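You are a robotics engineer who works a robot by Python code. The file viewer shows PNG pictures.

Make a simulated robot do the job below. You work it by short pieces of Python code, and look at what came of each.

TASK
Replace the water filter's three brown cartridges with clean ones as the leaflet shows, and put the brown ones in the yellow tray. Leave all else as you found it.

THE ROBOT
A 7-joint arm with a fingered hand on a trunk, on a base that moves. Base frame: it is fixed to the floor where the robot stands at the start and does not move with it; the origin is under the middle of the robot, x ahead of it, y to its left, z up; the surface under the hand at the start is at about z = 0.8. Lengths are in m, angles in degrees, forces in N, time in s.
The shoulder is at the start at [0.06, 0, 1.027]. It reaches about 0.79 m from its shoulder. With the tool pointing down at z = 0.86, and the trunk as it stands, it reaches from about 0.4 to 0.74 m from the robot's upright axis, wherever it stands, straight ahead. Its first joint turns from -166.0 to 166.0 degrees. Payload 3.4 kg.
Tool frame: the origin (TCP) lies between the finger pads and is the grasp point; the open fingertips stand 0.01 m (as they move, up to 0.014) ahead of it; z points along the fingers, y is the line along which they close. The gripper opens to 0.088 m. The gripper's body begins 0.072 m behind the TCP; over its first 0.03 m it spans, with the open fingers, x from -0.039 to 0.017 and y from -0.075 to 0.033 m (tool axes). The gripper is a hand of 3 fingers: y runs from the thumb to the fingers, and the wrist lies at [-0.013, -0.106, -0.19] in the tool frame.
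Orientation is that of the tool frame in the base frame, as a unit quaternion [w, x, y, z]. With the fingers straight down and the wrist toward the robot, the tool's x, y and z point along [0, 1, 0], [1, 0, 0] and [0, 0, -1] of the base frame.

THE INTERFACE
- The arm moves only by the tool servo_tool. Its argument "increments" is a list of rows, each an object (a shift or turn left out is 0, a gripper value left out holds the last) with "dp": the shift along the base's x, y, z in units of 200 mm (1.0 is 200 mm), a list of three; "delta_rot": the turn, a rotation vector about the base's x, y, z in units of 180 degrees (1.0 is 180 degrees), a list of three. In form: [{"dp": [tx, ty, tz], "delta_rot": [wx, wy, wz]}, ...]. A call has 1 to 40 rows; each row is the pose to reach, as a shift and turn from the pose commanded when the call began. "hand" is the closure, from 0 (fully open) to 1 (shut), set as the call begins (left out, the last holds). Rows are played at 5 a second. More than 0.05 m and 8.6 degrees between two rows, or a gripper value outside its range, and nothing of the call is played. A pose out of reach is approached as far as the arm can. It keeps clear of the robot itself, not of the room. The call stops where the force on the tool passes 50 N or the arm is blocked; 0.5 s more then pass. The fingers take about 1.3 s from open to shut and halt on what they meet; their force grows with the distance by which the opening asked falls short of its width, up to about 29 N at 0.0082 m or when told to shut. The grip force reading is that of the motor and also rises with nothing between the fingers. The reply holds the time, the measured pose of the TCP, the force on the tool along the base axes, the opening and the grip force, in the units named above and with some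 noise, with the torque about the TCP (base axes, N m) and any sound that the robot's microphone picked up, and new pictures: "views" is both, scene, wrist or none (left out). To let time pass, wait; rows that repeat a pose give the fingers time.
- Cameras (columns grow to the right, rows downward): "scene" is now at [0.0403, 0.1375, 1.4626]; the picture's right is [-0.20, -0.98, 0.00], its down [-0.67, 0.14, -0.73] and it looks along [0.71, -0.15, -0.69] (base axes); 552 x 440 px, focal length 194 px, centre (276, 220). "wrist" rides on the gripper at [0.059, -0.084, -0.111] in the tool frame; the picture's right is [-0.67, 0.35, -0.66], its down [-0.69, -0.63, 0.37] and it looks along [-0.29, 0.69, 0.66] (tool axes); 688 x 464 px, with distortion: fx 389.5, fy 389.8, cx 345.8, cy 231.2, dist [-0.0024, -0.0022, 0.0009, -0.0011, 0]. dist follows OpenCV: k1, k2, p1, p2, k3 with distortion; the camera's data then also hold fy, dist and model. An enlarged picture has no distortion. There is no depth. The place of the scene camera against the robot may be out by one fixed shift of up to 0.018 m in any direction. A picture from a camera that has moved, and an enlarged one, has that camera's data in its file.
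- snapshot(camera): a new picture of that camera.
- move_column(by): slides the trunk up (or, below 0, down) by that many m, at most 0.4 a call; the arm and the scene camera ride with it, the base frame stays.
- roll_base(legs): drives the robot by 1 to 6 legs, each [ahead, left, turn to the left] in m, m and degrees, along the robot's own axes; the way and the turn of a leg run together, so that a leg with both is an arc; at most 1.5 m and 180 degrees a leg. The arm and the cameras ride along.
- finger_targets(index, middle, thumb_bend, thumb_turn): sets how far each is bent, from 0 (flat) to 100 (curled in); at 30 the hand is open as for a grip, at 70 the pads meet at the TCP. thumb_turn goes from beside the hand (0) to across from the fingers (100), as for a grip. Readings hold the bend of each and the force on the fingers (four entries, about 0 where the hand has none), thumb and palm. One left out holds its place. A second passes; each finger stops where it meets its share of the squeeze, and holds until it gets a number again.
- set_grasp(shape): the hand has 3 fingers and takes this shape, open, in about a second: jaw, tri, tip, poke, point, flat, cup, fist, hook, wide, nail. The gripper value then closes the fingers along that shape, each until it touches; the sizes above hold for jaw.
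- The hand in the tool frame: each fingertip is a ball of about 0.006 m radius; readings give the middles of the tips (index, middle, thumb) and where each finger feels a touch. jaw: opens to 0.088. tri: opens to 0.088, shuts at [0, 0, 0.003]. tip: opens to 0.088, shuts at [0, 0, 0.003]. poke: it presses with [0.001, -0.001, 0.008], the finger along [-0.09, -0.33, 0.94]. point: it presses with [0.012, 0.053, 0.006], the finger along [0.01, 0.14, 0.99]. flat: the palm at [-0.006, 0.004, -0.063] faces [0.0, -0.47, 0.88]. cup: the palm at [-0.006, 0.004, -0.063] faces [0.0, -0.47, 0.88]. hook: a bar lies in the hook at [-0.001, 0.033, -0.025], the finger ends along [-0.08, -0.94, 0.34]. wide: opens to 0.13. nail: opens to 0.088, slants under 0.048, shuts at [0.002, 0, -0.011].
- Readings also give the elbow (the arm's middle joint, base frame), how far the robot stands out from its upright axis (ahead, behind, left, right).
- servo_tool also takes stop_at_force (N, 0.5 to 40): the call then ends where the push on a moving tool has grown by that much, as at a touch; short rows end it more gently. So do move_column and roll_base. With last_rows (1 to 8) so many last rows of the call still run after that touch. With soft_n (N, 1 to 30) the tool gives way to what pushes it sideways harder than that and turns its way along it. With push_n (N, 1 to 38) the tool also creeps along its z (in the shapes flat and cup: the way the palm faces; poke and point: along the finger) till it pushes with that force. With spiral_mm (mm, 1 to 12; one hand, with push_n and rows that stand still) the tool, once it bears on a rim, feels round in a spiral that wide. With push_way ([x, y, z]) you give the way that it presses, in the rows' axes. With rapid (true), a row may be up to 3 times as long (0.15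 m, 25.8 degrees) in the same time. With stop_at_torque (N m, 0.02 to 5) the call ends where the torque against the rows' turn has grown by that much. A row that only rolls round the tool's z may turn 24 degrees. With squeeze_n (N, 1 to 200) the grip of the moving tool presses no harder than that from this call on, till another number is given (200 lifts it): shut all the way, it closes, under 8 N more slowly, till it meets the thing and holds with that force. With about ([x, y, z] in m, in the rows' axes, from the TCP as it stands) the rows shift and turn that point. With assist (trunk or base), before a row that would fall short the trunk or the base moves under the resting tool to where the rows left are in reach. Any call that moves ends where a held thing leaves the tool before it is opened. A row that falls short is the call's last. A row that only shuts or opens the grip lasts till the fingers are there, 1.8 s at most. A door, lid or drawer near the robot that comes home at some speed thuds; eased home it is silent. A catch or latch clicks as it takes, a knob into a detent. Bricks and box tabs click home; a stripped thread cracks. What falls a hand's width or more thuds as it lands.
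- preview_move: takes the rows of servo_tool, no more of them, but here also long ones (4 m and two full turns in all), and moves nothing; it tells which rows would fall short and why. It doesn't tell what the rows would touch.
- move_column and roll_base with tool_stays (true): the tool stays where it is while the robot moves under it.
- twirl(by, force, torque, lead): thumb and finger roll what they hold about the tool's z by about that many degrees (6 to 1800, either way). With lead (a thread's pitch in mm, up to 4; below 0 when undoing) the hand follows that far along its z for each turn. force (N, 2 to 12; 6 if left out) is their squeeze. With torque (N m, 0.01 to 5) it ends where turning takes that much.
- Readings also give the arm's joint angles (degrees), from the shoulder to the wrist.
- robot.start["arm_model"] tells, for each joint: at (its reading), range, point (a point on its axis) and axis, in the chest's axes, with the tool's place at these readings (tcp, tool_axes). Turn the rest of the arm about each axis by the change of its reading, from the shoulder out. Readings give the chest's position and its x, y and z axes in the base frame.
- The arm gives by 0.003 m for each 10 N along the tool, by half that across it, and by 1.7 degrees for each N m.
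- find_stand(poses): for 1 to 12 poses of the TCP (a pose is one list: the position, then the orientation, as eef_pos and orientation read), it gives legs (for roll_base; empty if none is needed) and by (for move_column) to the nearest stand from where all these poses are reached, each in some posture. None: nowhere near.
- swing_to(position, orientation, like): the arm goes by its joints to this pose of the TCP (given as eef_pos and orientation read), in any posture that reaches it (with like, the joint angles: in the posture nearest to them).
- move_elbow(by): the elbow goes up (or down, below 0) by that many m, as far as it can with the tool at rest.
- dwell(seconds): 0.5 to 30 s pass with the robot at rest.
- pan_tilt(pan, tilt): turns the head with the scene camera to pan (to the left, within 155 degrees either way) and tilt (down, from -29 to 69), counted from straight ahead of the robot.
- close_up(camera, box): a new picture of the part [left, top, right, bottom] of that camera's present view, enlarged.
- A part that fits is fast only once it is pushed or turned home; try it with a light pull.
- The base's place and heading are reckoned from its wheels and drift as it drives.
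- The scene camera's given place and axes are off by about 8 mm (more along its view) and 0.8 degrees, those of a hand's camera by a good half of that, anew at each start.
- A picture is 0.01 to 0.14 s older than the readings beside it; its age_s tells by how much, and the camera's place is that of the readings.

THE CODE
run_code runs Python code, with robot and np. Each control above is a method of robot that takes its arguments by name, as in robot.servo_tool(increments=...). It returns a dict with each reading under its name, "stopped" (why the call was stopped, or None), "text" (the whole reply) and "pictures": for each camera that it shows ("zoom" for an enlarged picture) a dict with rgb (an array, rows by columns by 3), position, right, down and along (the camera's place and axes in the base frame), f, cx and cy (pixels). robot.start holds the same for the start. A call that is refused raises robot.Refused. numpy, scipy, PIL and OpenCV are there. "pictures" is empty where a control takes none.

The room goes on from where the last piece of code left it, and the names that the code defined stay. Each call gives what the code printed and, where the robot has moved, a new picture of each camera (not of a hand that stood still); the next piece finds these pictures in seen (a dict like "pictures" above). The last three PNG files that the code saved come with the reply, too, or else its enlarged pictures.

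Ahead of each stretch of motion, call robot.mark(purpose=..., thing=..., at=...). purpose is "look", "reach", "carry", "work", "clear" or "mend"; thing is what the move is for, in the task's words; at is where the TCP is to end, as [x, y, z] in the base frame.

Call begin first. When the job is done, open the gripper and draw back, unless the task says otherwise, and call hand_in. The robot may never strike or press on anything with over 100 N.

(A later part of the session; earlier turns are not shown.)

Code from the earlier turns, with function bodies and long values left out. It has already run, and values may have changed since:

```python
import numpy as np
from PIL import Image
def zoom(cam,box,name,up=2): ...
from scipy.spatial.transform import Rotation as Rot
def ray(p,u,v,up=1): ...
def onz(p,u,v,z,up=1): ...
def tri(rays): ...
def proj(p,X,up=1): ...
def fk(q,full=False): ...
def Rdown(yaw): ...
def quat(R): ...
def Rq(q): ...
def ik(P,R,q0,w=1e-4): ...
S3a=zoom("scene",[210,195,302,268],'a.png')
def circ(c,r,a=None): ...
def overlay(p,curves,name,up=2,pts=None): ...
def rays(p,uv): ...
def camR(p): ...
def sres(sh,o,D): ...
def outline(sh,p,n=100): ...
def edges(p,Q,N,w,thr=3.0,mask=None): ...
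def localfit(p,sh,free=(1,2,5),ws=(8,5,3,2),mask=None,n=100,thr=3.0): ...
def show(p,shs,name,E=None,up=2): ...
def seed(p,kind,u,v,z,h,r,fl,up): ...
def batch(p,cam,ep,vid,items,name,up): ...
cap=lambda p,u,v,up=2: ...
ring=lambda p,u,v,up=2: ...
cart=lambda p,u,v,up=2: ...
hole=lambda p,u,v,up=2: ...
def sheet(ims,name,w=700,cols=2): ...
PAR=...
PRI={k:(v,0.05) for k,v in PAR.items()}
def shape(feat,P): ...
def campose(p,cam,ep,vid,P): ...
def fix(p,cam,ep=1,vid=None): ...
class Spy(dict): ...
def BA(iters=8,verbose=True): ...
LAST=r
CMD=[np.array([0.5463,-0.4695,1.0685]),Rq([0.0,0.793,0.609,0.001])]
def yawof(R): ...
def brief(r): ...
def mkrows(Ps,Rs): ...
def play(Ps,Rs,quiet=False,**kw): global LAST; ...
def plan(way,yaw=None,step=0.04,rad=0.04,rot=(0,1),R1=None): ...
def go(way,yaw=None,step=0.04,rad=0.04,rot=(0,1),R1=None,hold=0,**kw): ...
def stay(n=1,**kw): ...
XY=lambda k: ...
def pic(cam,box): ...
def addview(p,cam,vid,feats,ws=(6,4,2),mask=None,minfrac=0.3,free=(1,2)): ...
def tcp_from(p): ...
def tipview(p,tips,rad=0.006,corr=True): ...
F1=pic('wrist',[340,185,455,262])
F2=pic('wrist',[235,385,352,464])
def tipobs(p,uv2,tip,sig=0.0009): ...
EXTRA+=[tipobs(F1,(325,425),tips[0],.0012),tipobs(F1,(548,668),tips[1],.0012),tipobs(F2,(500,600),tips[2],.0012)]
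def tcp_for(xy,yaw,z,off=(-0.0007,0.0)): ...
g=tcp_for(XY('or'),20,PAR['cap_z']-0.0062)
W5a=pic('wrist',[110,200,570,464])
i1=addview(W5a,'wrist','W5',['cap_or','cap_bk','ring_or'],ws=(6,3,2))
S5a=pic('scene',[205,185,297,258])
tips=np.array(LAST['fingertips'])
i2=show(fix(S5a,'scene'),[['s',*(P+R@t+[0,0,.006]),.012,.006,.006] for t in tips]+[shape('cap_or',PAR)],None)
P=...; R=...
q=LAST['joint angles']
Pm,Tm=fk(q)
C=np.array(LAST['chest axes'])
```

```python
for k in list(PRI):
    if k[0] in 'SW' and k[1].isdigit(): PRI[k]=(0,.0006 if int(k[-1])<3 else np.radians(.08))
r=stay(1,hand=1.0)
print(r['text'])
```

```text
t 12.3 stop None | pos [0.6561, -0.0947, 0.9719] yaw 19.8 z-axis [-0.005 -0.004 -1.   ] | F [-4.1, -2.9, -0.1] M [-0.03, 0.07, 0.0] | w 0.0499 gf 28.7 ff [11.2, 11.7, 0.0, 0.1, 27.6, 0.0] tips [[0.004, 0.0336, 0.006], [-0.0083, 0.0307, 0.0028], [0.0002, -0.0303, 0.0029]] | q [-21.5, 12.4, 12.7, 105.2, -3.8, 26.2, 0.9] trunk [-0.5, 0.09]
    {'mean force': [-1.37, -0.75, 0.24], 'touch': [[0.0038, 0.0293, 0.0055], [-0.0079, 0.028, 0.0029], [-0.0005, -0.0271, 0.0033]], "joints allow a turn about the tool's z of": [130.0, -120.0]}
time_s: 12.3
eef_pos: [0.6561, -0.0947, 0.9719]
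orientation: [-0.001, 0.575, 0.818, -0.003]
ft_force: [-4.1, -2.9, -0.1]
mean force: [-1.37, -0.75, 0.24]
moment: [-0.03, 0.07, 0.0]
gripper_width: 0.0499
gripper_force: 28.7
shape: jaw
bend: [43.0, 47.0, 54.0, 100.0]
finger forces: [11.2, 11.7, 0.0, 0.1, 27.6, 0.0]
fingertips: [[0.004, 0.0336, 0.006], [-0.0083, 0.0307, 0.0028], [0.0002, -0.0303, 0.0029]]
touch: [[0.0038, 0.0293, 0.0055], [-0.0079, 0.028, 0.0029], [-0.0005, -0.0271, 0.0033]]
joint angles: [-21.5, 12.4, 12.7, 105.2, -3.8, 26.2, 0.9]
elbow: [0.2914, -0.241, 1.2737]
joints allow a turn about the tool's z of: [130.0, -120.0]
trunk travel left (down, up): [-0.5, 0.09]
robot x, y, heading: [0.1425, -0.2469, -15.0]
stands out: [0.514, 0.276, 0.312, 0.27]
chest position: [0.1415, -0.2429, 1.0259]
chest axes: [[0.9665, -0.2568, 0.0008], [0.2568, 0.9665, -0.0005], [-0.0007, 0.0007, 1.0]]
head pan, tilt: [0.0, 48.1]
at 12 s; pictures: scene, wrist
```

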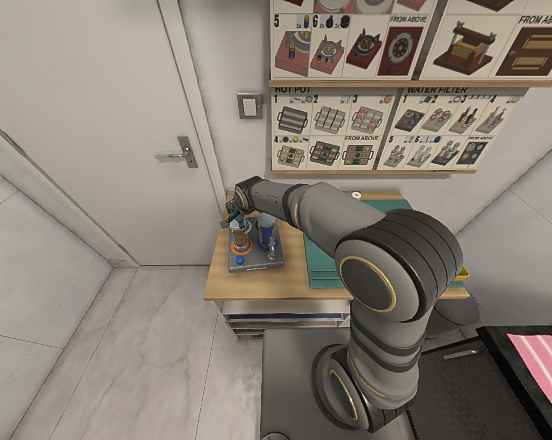

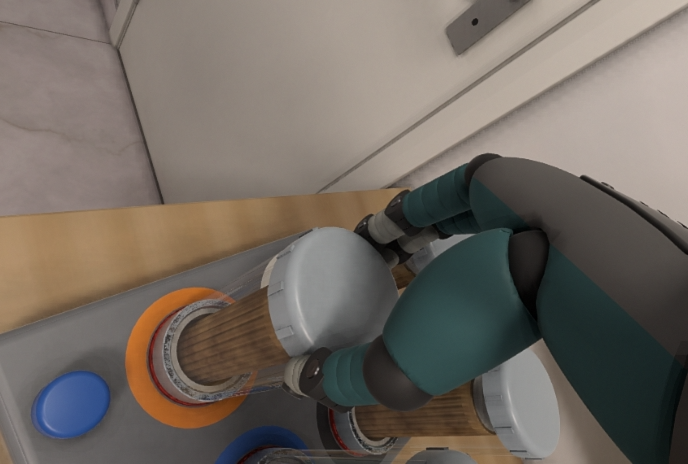

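```python
G={}
G['h_or']=dict(cmd=CMD[0].copy(),tips=r['fingertips'],touch=r['touch'])
p0=CMD[0]+np.array([-0.0014,-0.0008,0])
robot.mark(purpose="work", thing="housing on the orange ring", at=[float(p0[0]),float(p0[1]),float(p0[2]+0.02)])
Ps=[p0+[0,0,z] for z in np.arange(0.002,0.0201,0.002)]
r=play(Ps,[CMD[1]]*len(Ps),stop_at_force=14)
```

```text
t 13.8 stop stopped in row 5: the force on the tool changed by as much as was asked; the commanded pose now lies on the row's line, as far along as the tool got | pos [0.6548, -0.0943, 0.9723] yaw 19.9 z-axis [-0.005 -0.004 -1.   ] | F [-1.0, -0.4, -5.4] M [-0.02, 0.0, 0.0] | w 0.0477 gf 29.3 ff [11.5, 13.6, 0.0, 0.0, 26.6, 0.0] tips [[0.0046, 0.0341, 0.0067], [-0.0095, 0.032, 0.0041], [0.0009, -0.0289, 0.0039]] | q [-21.2, 11.8, 12.8, 105.8, -3.5, 25.9, 0.6] trunk [-0.5, 0.09]
    {'touch': [[0.0048, 0.0314, 0.0059], [-0.0081, 0.0297, 0.0037], [0.0013, -0.0261, 0.0036]], "joints allow a turn about the tool's z of": [0.0, -120.0], 'stopped in row 5': "the force on the tool changed by as much as was asked; the commanded pose now lies on the row's line, as far along as the tool got"}
at 14 s; pictures: scene, wrist
```

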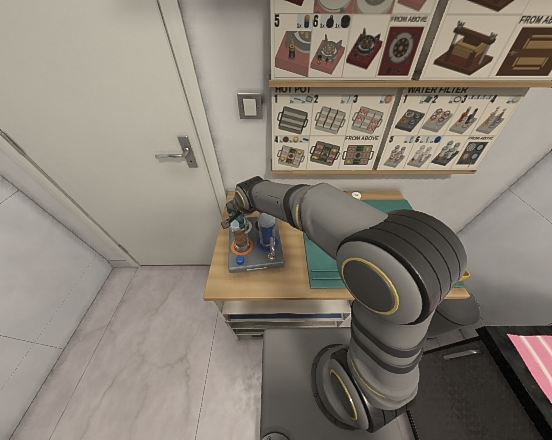

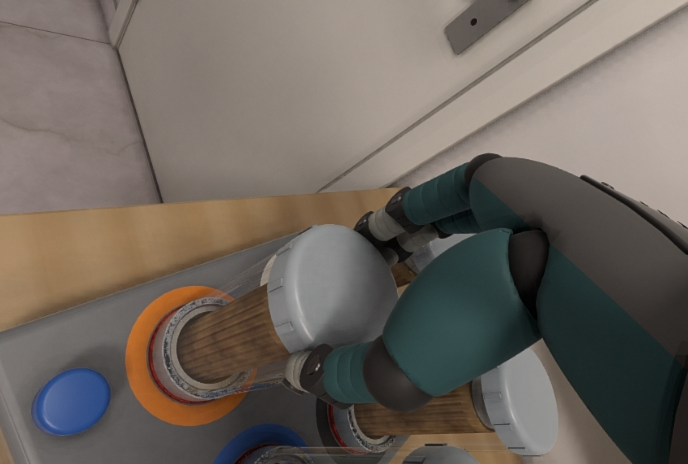

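```python
z=zoom('wrist',[115,275,290,430],'a.png')
z=zoom('scene',[222,228,284,276],'b.png')
z=zoom('scene',[385,132,447,172],'c.png')
```

```text
at 14 s; pictures: a.png, b.png, c.png
```

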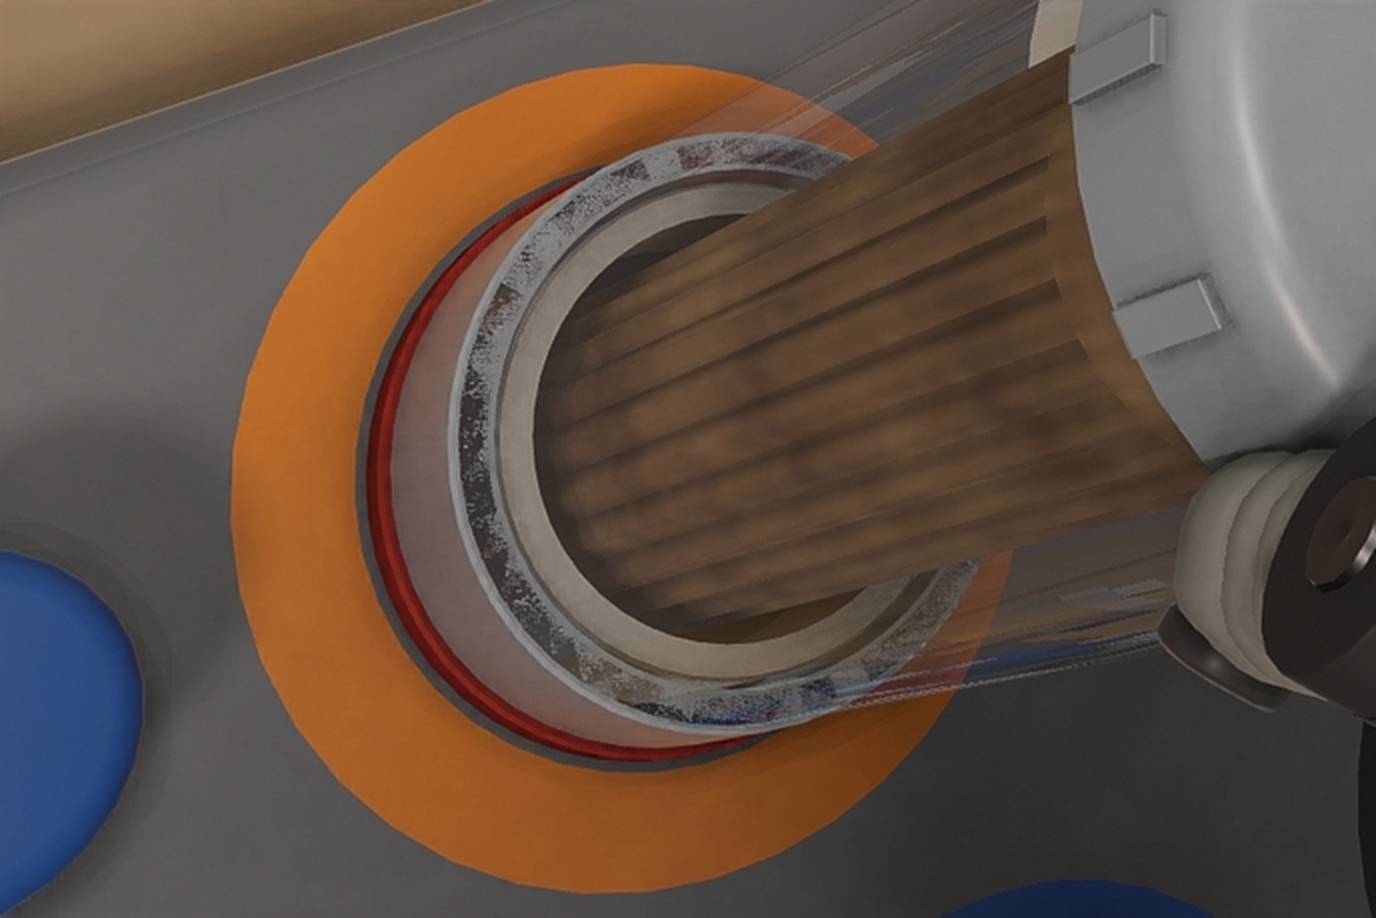

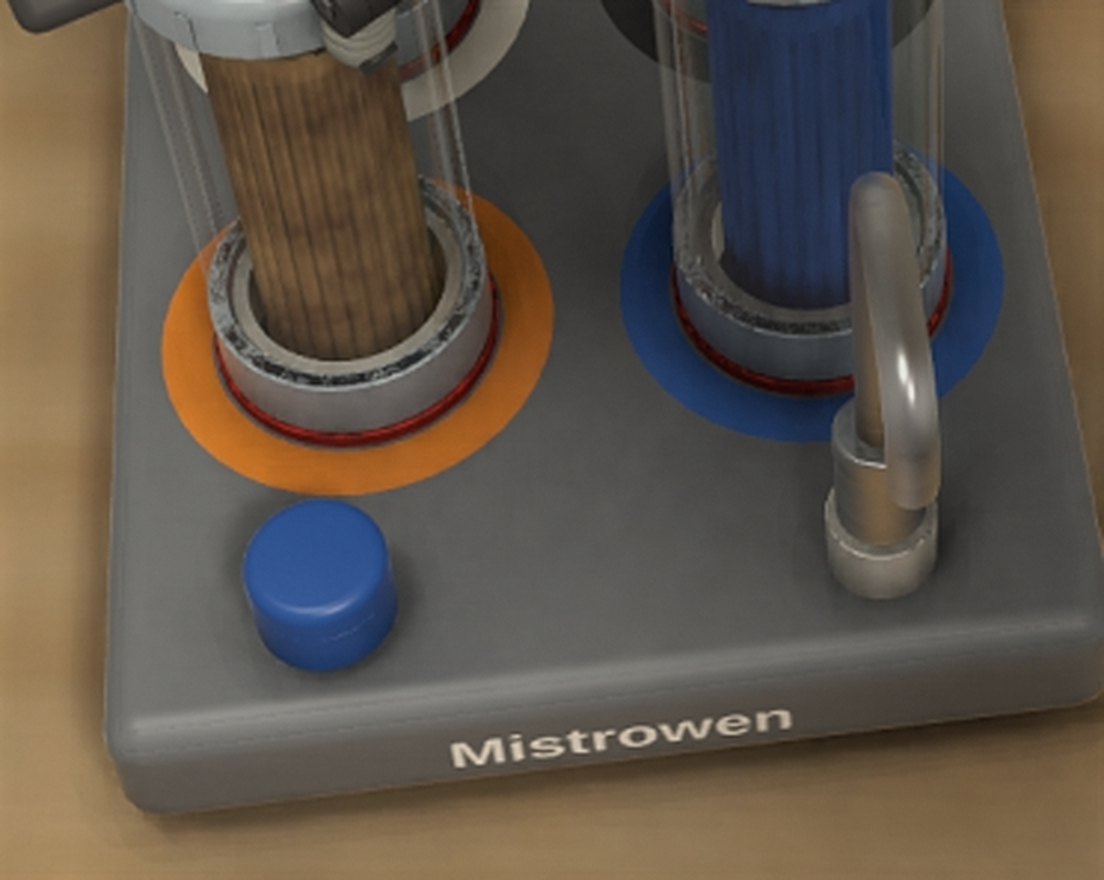

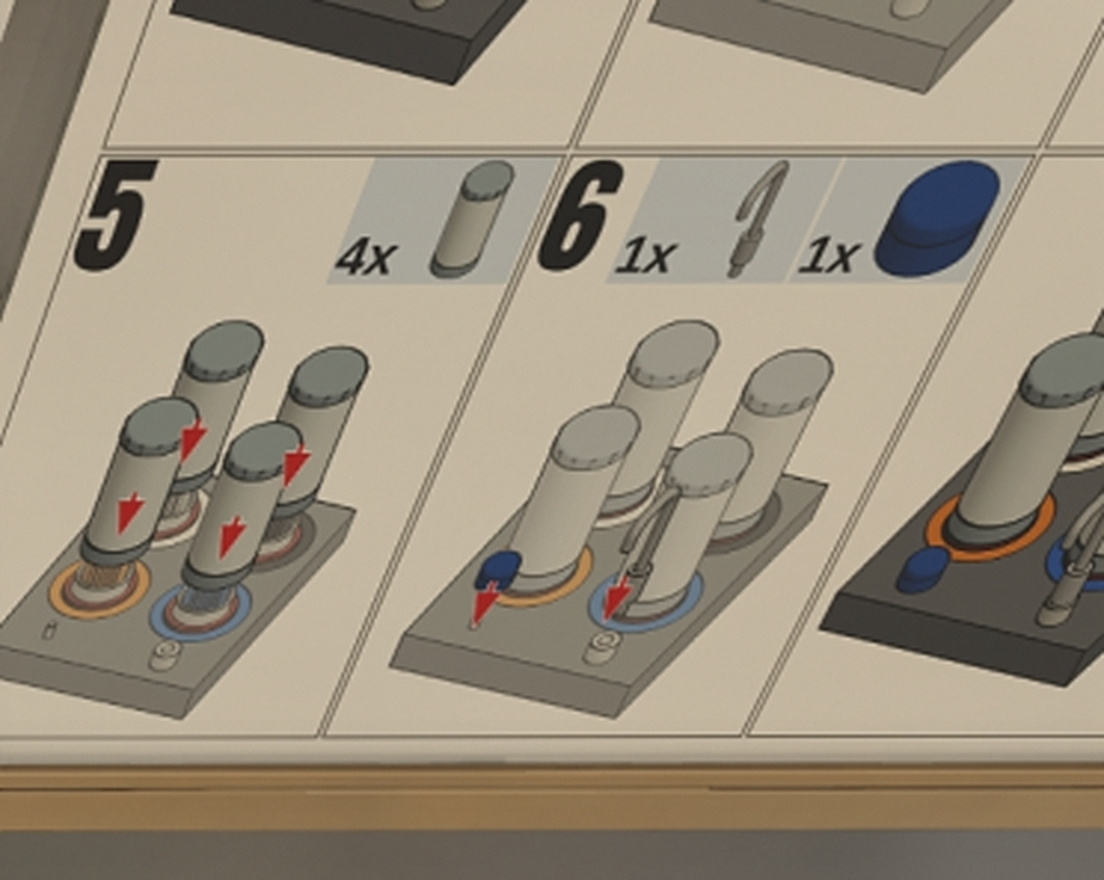

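```python
z=zoom('scene',[268,0,420,85],'a.png')
z=zoom('scene',[415,0,552,85],'b.png')
z=zoom('scene',[392,92,460,140],'c.png')
```

```text
at 14 s; pictures: a.png, b.png, c.png
```

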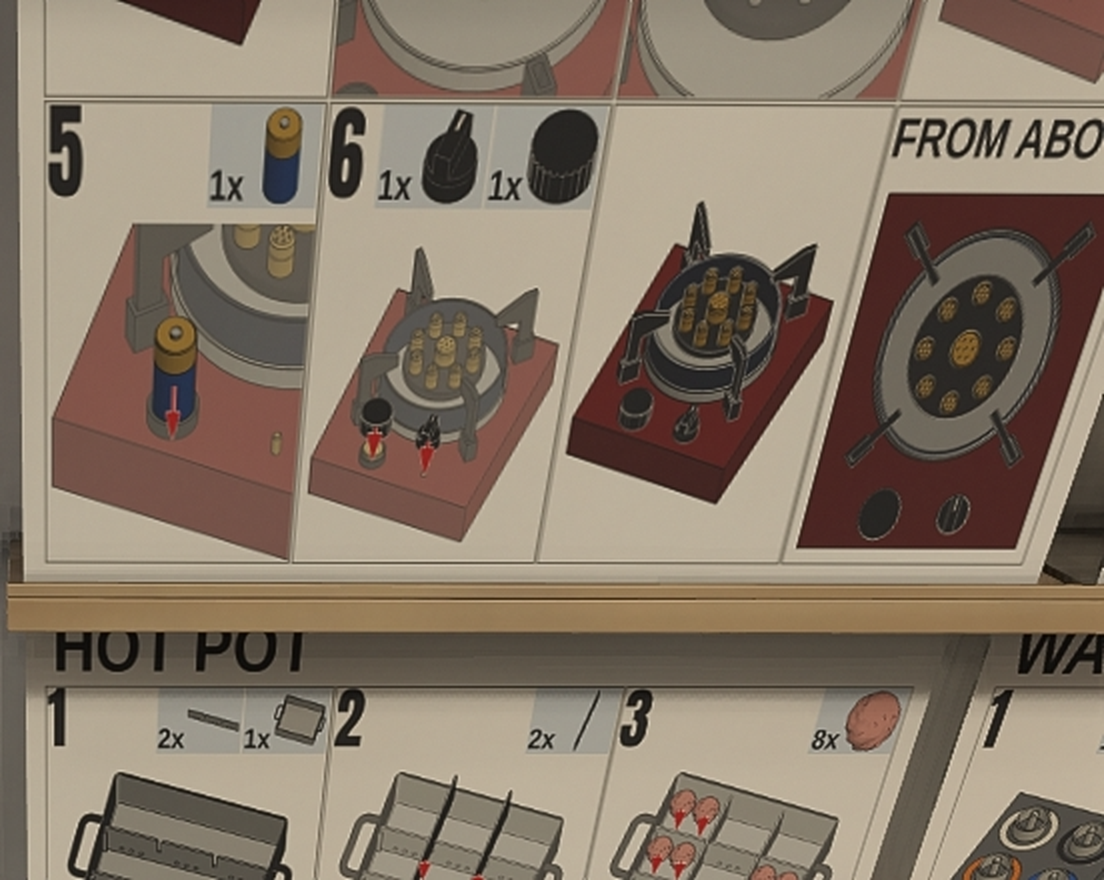

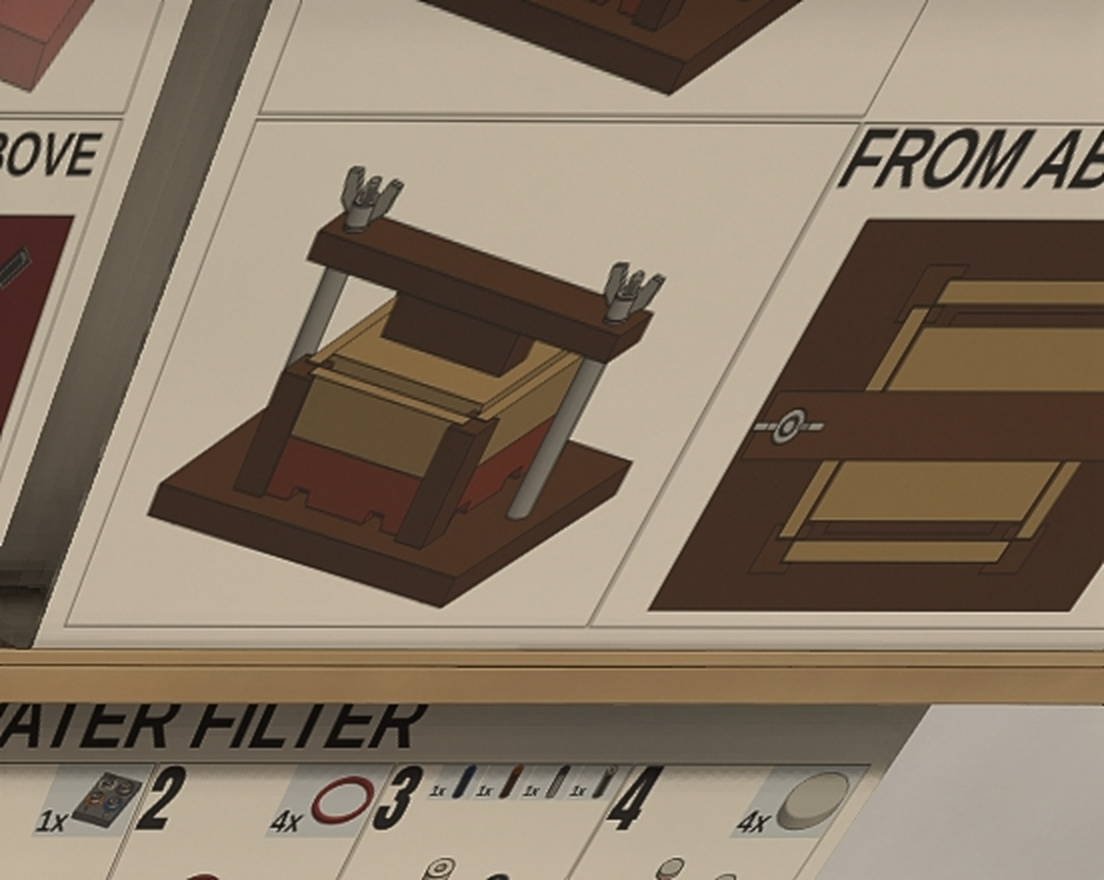

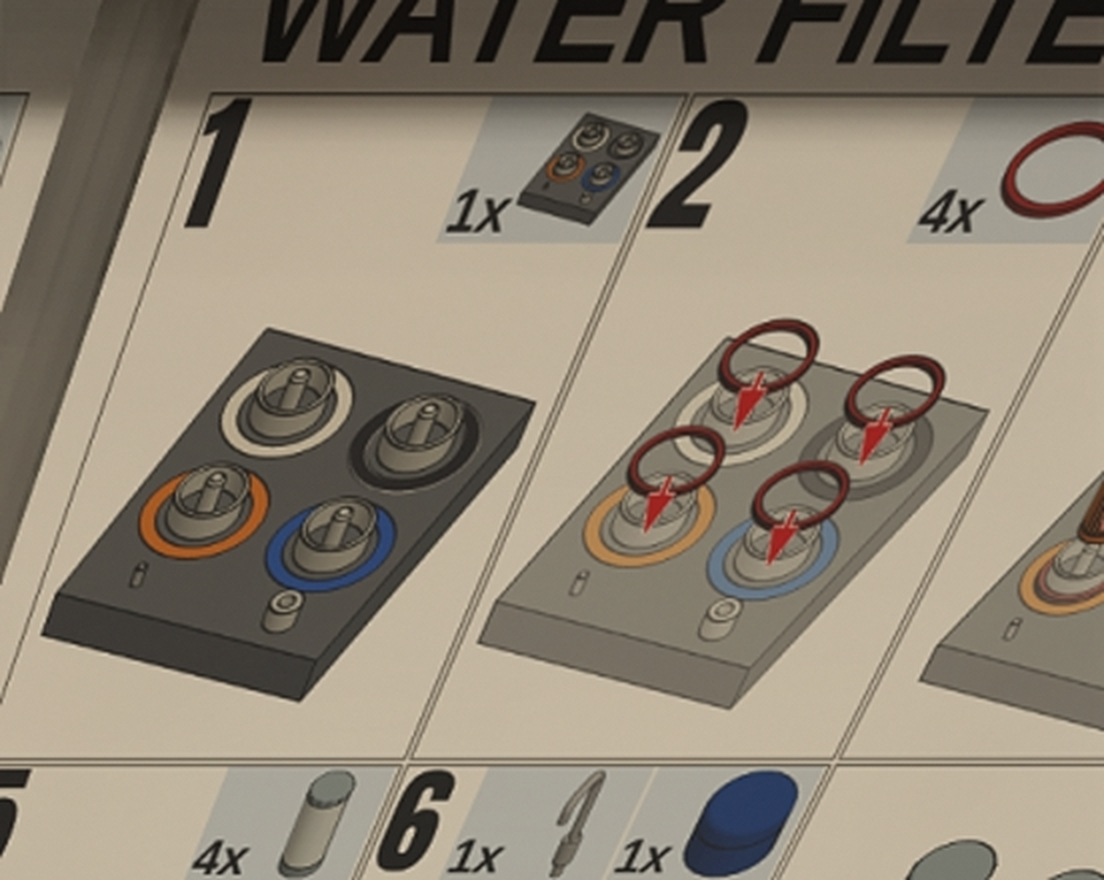

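```python
def turn_rows(angs,c_tool=(0,0.002),dz=None):
    c=CMD[0]+CMD[1]@np.array([c_tool[0],c_tool[1],0]);Ps=[];Rs=[]
    for i,a in enumerate(angs):
        Rz=Rot.from_euler('z',a,degrees=True).as_matrix();Ps.append(c+Rz@(CMD[0]-c)+[0,0,0 if dz is None else dz[i]]);Rs.append(Rz@CMD[1])
    return Ps,Rs
Ps,Rs=turn_rows(np.arange(2.5,25.1,2.5))
print(robot.preview_move(increments=mkrows(Ps,Rs))['text'])
robot.mark(purpose="work", thing="housing on the orange ring", at=[float(x) for x in Ps[-1]])
r=play(Ps,Rs,stop_at_torque=0.3)
```

```text
every row is in reach
fingertips at the last pose, as now bent (base frame): [[0.678, -0.067, 0.967], [0.686, -0.078, 0.969], [0.636, -0.114, 0.97]]
t 16.2 stop None | pos [0.6578, -0.0945, 0.9716] yaw 45.0 z-axis [ 0.003 -0.008 -1.   ] | F [-4.2, 0.7, -0.2] M [0.01, 0.02, -0.06] | w 0.0477 gf 28.9 ff [11.7, 13.2, 0.0, 0.1, 27.4, 0.1] tips [[0.0046, 0.0341, 0.0067], [-0.0095, 0.032, 0.0041], [0.0011, -0.0284, 0.002]] | q [-2.9, 17.3, 27.4, 100.6, 19.9, 33.7, -46.6] trunk [-0.5, 0.09]
    {'touch': [[0.0051, 0.0305, 0.0057], [-0.0074, 0.0291, 0.0039], [0.0017, -0.0246, 0.0018]], "joints allow a turn about the tool's z of": [150.0, -90.0]}
at 16 s; pictures: scene, wrist
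```

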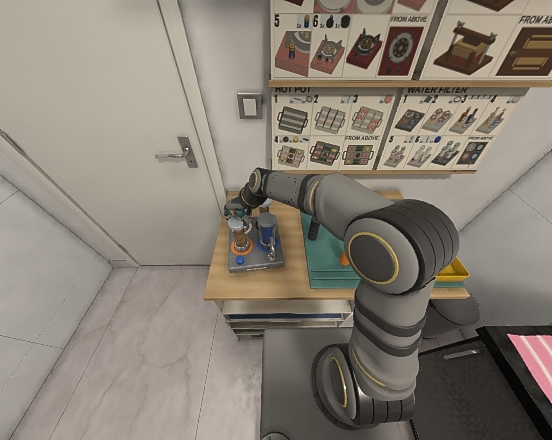

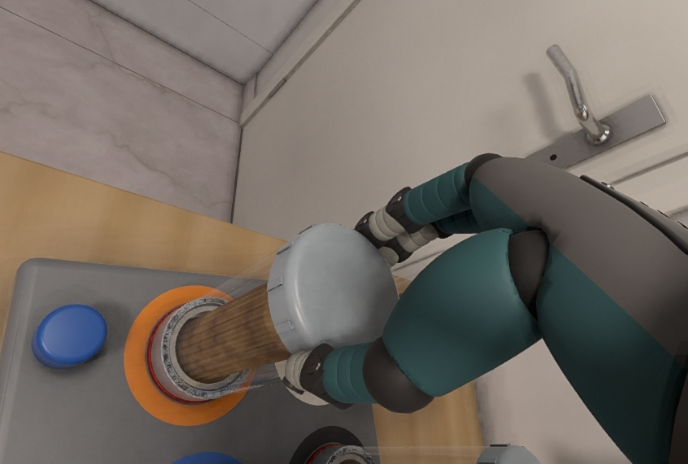

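```python
S6a=pic('scene',[210,195,302,268]);W6a=pic('wrist',[110,200,460,440])
def capz(p,cam,k='or',z0=None,ws=(6,4,2)):
    q=fix(p,cam);sh=shape('cap_'+k,PAR)
    if z0 is not None: sh[3]=z0
    s2,E,e=localfit(q,sh,free=(1,2,3),ws=ws);print(cam,'cap',np.round(s2[1:4],4),len(E),round(e,2))
    rg=shape('ring_'+k,PAR);s3,E2,e=localfit(q,rg,free=(1,2),ws=ws);print(cam,'ring',np.round(s3[1:4],4),len(E2),round(e,2))
    return show(q,[s2,s3],None,np.r_[E,E2])
capz(S6a,'scene').save('a.png');capz(W6a,'wrist').save('b.png');capz(S3a,'scene');capz(W5a,'wrist')
z=zoom('wrist',[115,275,290,430],'c.png')
```

```text
scene cap [ 0.6578 -0.0917  0.9776] 69 0.35
scene ring [ 0.6573 -0.0917  0.8394] 86 0.22
wrist cap [ 0.6577 -0.0914  0.9773] 58 0.35
wrist ring [ 0.6572 -0.0917  0.8394] 82 0.28
scene cap [ 0.6566 -0.0919  0.9788] 89 0.26
scene ring [ 0.657  -0.0918  0.8394] 87 0.21
wrist cap [ 0.6578 -0.0918  0.9789] 58 0.36
wrist ring [ 0.6582 -0.0919  0.8394] 83 0.26
at 16 s; pictures: a.png, b.png, c.png
```

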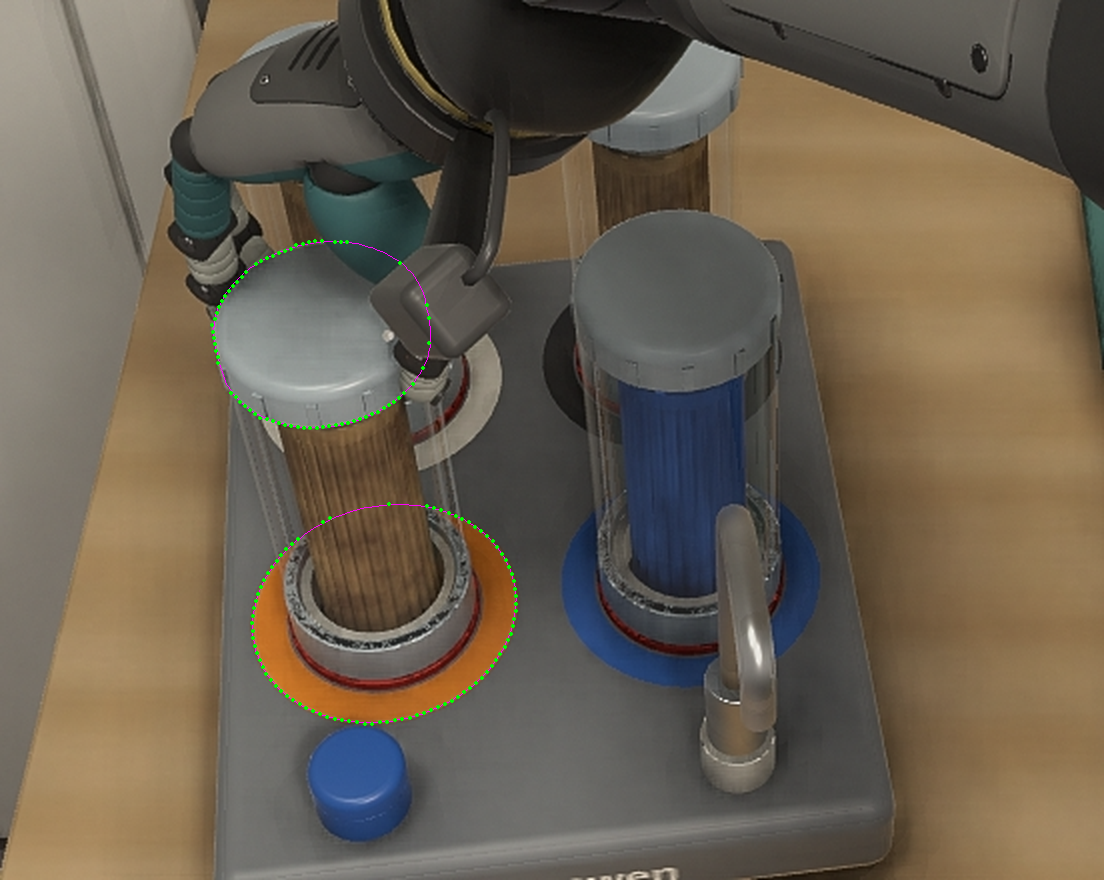

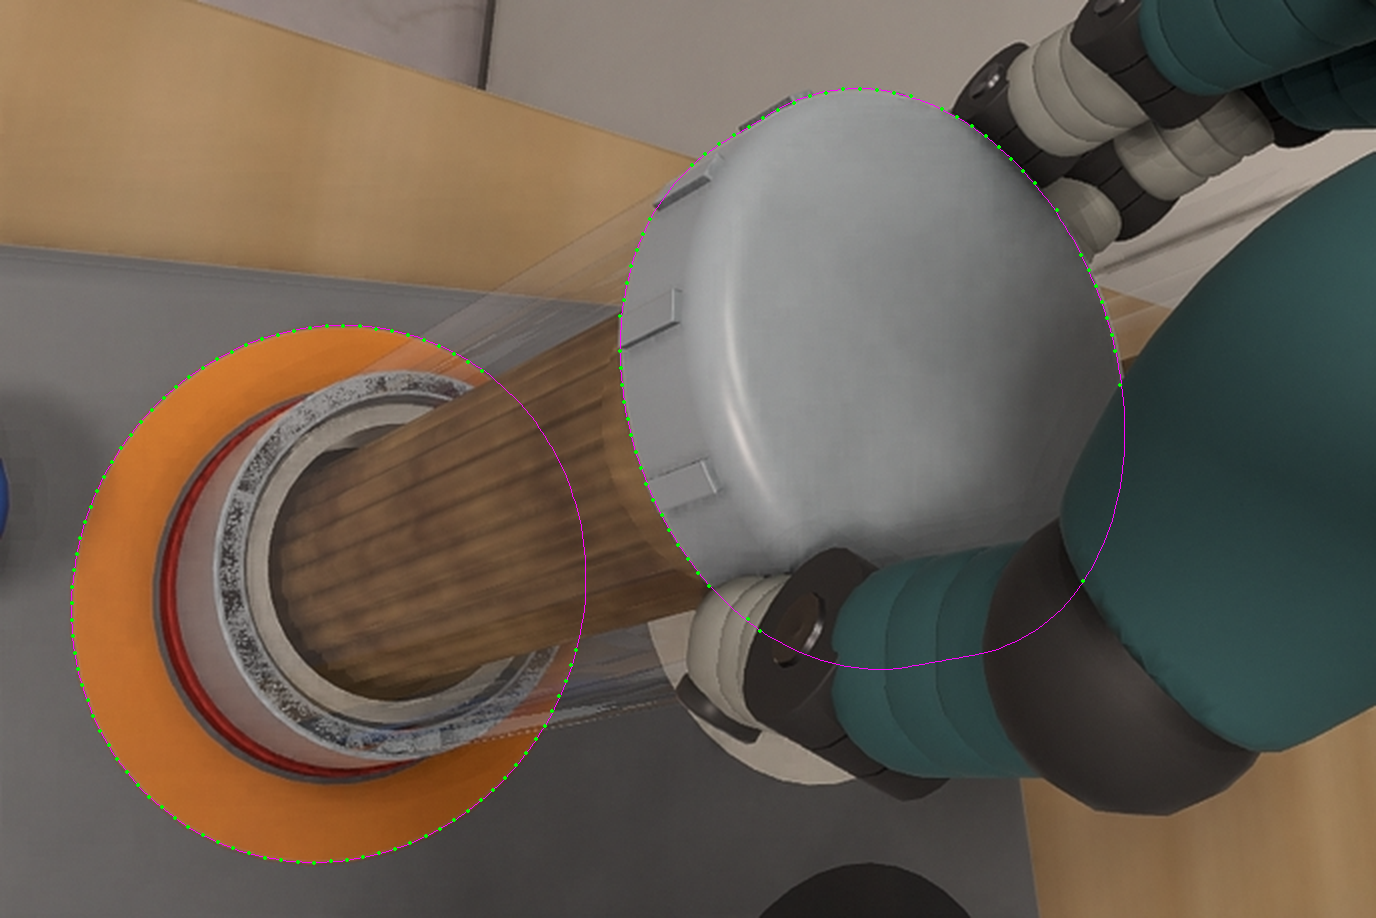

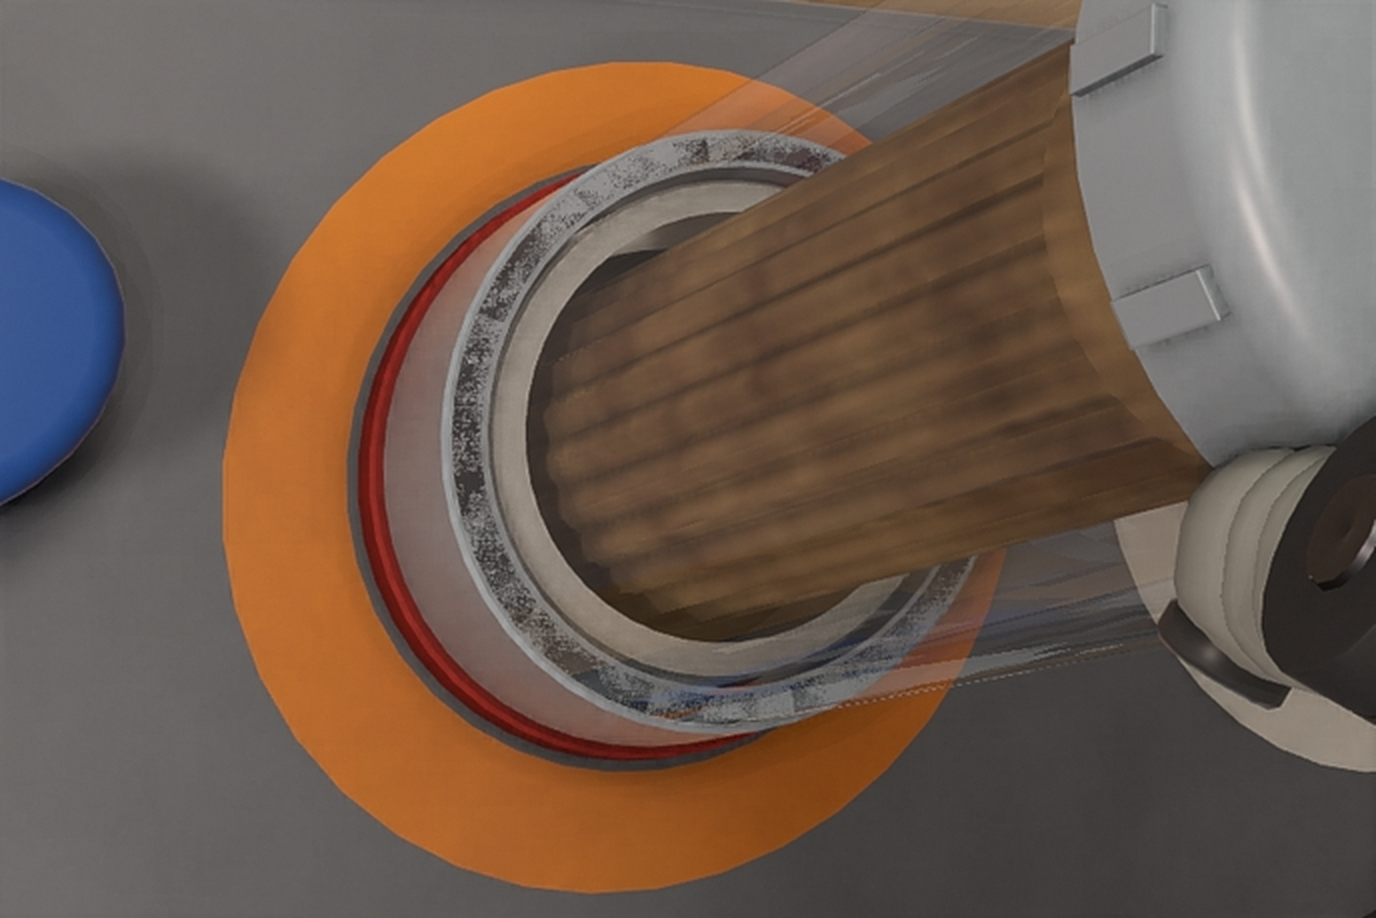

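```python
p0=CMD[0]+np.array([-0.0012,0.0,0])
robot.mark(purpose="work", thing="housing on the orange ring", at=[float(p0[0]),float(p0[1]),float(p0[2]+0.02)])
Ps=[p0+[0,0,z] for z in np.arange(0.002,0.0201,0.002)]
r=play(Ps,[CMD[1]]*len(Ps),stop_at_force=14)
```

```text
t 17.8 stop stopped in row 5: the force on the tool changed by as much as was asked; the commanded pose now lies on the row's line, as far along as the tool got | pos [0.6561, -0.0945, 0.9719] yaw 45.1 z-axis [ 0.004 -0.006 -1.   ] | F [-3.0, -0.1, -3.5] M [0.03, 0.01, 0.06] | w 0.0476 gf 28.8 ff [11.8, 11.4, 0.0, 0.1, 25.9, 0.1] tips [[0.0049, 0.0338, 0.0051], [-0.0095, 0.032, 0.0041], [0.0002, -0.0281, 0.0022]] | q [-2.8, 17.0, 27.6, 100.8, 20.1, 33.7, -46.7] trunk [-0.5, 0.09]
    {'touch': [[0.005, 0.0307, 0.0069], [-0.0078, 0.0288, 0.0045], [0.0004, -0.025, 0.0019]], "joints allow a turn about the tool's z of": [20.0, -90.0], 'stopped in row 5': "the force on the tool changed by as much as was asked; the commanded pose now lies on the row's line, as far along as the tool got"}
at 18 s; pictures: scene, wrist
```

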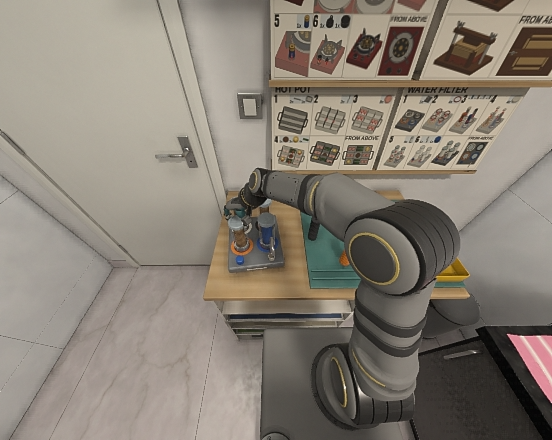

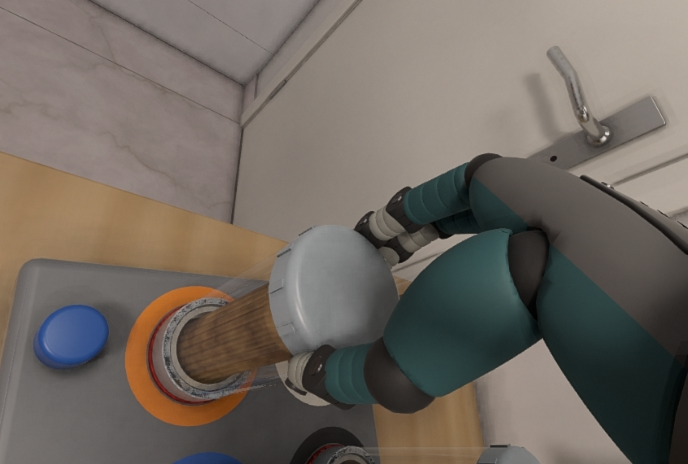

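```python
robot.mark(purpose="work", thing="housing on the orange ring", at=[0.657,-0.094,0.975])
for k in range(3):
    angs=np.arange(4,21.1,4.25);dz=np.minimum(np.arange(1,len(angs)+1)*0.001,0.003 if k==0 else 0.0005)
    Ps,Rs=turn_rows(angs,dz=dz)
    r=play(Ps,Rs,stop_at_torque=0.3)
    if r['stopped'] or r['ft_force'][2]>-2: break
```

```text
t 19.3 stop None | pos [0.659, -0.0955, 0.9727] yaw 65.8 z-axis [ 0.006 -0.001 -1.   ] | F [-2.1, -1.4, -7.4] M [-0.05, 0.0, -0.03] | w 0.0472 gf 28.5 ff [12.2, 12.4, 0.0, 0.0, 25.9, 0.0] tips [[0.0049, 0.0338, 0.0051], [-0.0103, 0.0321, 0.0045], [0.0002, -0.0281, 0.0022]] | q [3.4, 24.9, 33.3, 91.9, 23.0, 46.9, -68.9] trunk [-0.5, 0.09]
    {'touch': [[0.0047, 0.0314, 0.0047], [-0.0092, 0.0296, 0.0044], [0.0002, -0.0252, 0.0022]], "joints allow a turn about the tool's z of": [170.0, -70.0]}
t 20.7 stop None | pos [0.6576, -0.0951, 0.9725] yaw 87.1 z-axis [-0.    -0.004 -1.   ] | F [-0.7, -1.5, -10.0] M [0.04, 0.01, -0.04] | w 0.0472 gf 29.4 ff [12.2, 12.4, 0.0, 0.0, 24.9, 0.1] tips [[0.0049, 0.0338, 0.0051], [-0.0098, 0.033, 0.0048], [-0.0013, -0.0281, 0.0024]] | q [2.8, 34.7, 35.9, 78.9, 18.0, 63.0, -82.8] trunk [-0.5, 0.09]
    {'touch': [[0.0056, 0.0307, 0.0051], [-0.0089, 0.0302, 0.0038], [-0.0005, -0.0253, 0.0016]], "joints allow a turn about the tool's z of": [190.0, -50.0]}
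t 22.2 stop None | pos [0.6601, -0.0953, 0.9739] yaw 107.7 z-axis [-0.002 -0.002 -1.   ] | F [0.8, 2.3, -12.7] M [0.05, 0.03, -0.07] | w 0.0474 gf 29.1 ff [12.7, 14.4, 0.0, 0.0, 24.4, 0.0] tips [[0.0061, 0.0342, 0.0046], [-0.0076, 0.0326, 0.0044], [-0.0025, -0.028, 0.0022]] | q [-1.6, 45.2, 37.3, 62.9, 11.6, 80.3, -94.5] trunk [-0.5, 0.09]
    {'touch': [[0.0063, 0.0326, 0.0057], [-0.0079, 0.0297, 0.0041], [-0.0009, -0.0238, 0.0019]], "joints allow a turn about the tool's z of": [210.0, -30.0]}
at 22 s; pictures: scene, wrist
```

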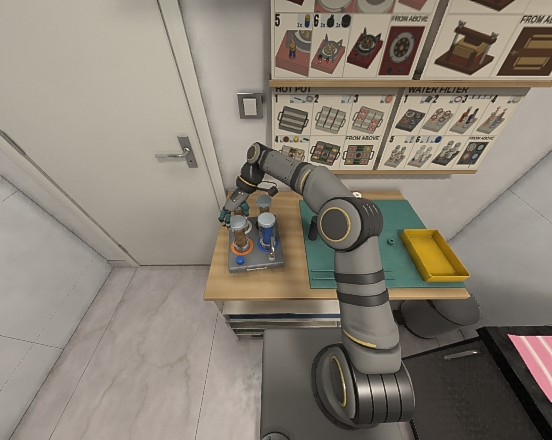

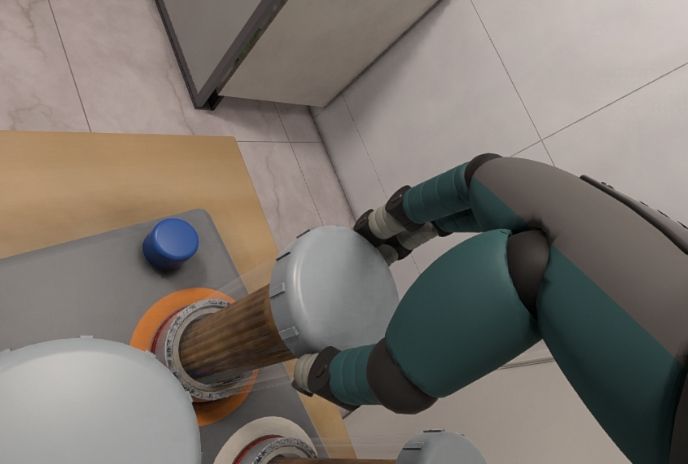

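```python
S7a=pic('scene',[210,195,302,268])
a=Image.fromarray(S3a['rgb']).crop((110,230,430,380)).resize((1280,600),Image.BICUBIC);b=Image.fromarray(S7a['rgb']).crop((110,230,430,380)).resize((1280,600),Image.BICUBIC)
sheet([a,b],'a.png',w=1280,cols=1)
z=zoom('wrist',[115,275,290,430],'b.png')
for p in (S3a,S6a,S7a):
    q=fix(p,'scene');out=[]
    for ft in ('cap_or','cap_bl','ring_or','ring_bl'):
        sh=shape(ft,PAR);s2,E,e=localfit(q,sh,free=(1,2),ws=(5,3,2));out.append(np.round((np.array(s2[1:3])-sh[1:3])*1000,2))
    print(out)
```

```text
[array([-0.09,  0.01]), array([-0.06,  0.03]), array([-0.09,  0.07]), array([0.12, 0.01])]
[array([0.12, 0.16]), array([0.14, 0.19]), array([0.12, 0.2 ]), array([0.27, 0.1 ])]
[array([ 0.74, -0.03]), array([0.06, 0.05]), array([0.08, 0.18]), array([0.19, 0.06])]
at 22 s; pictures: a.png, b.png
```

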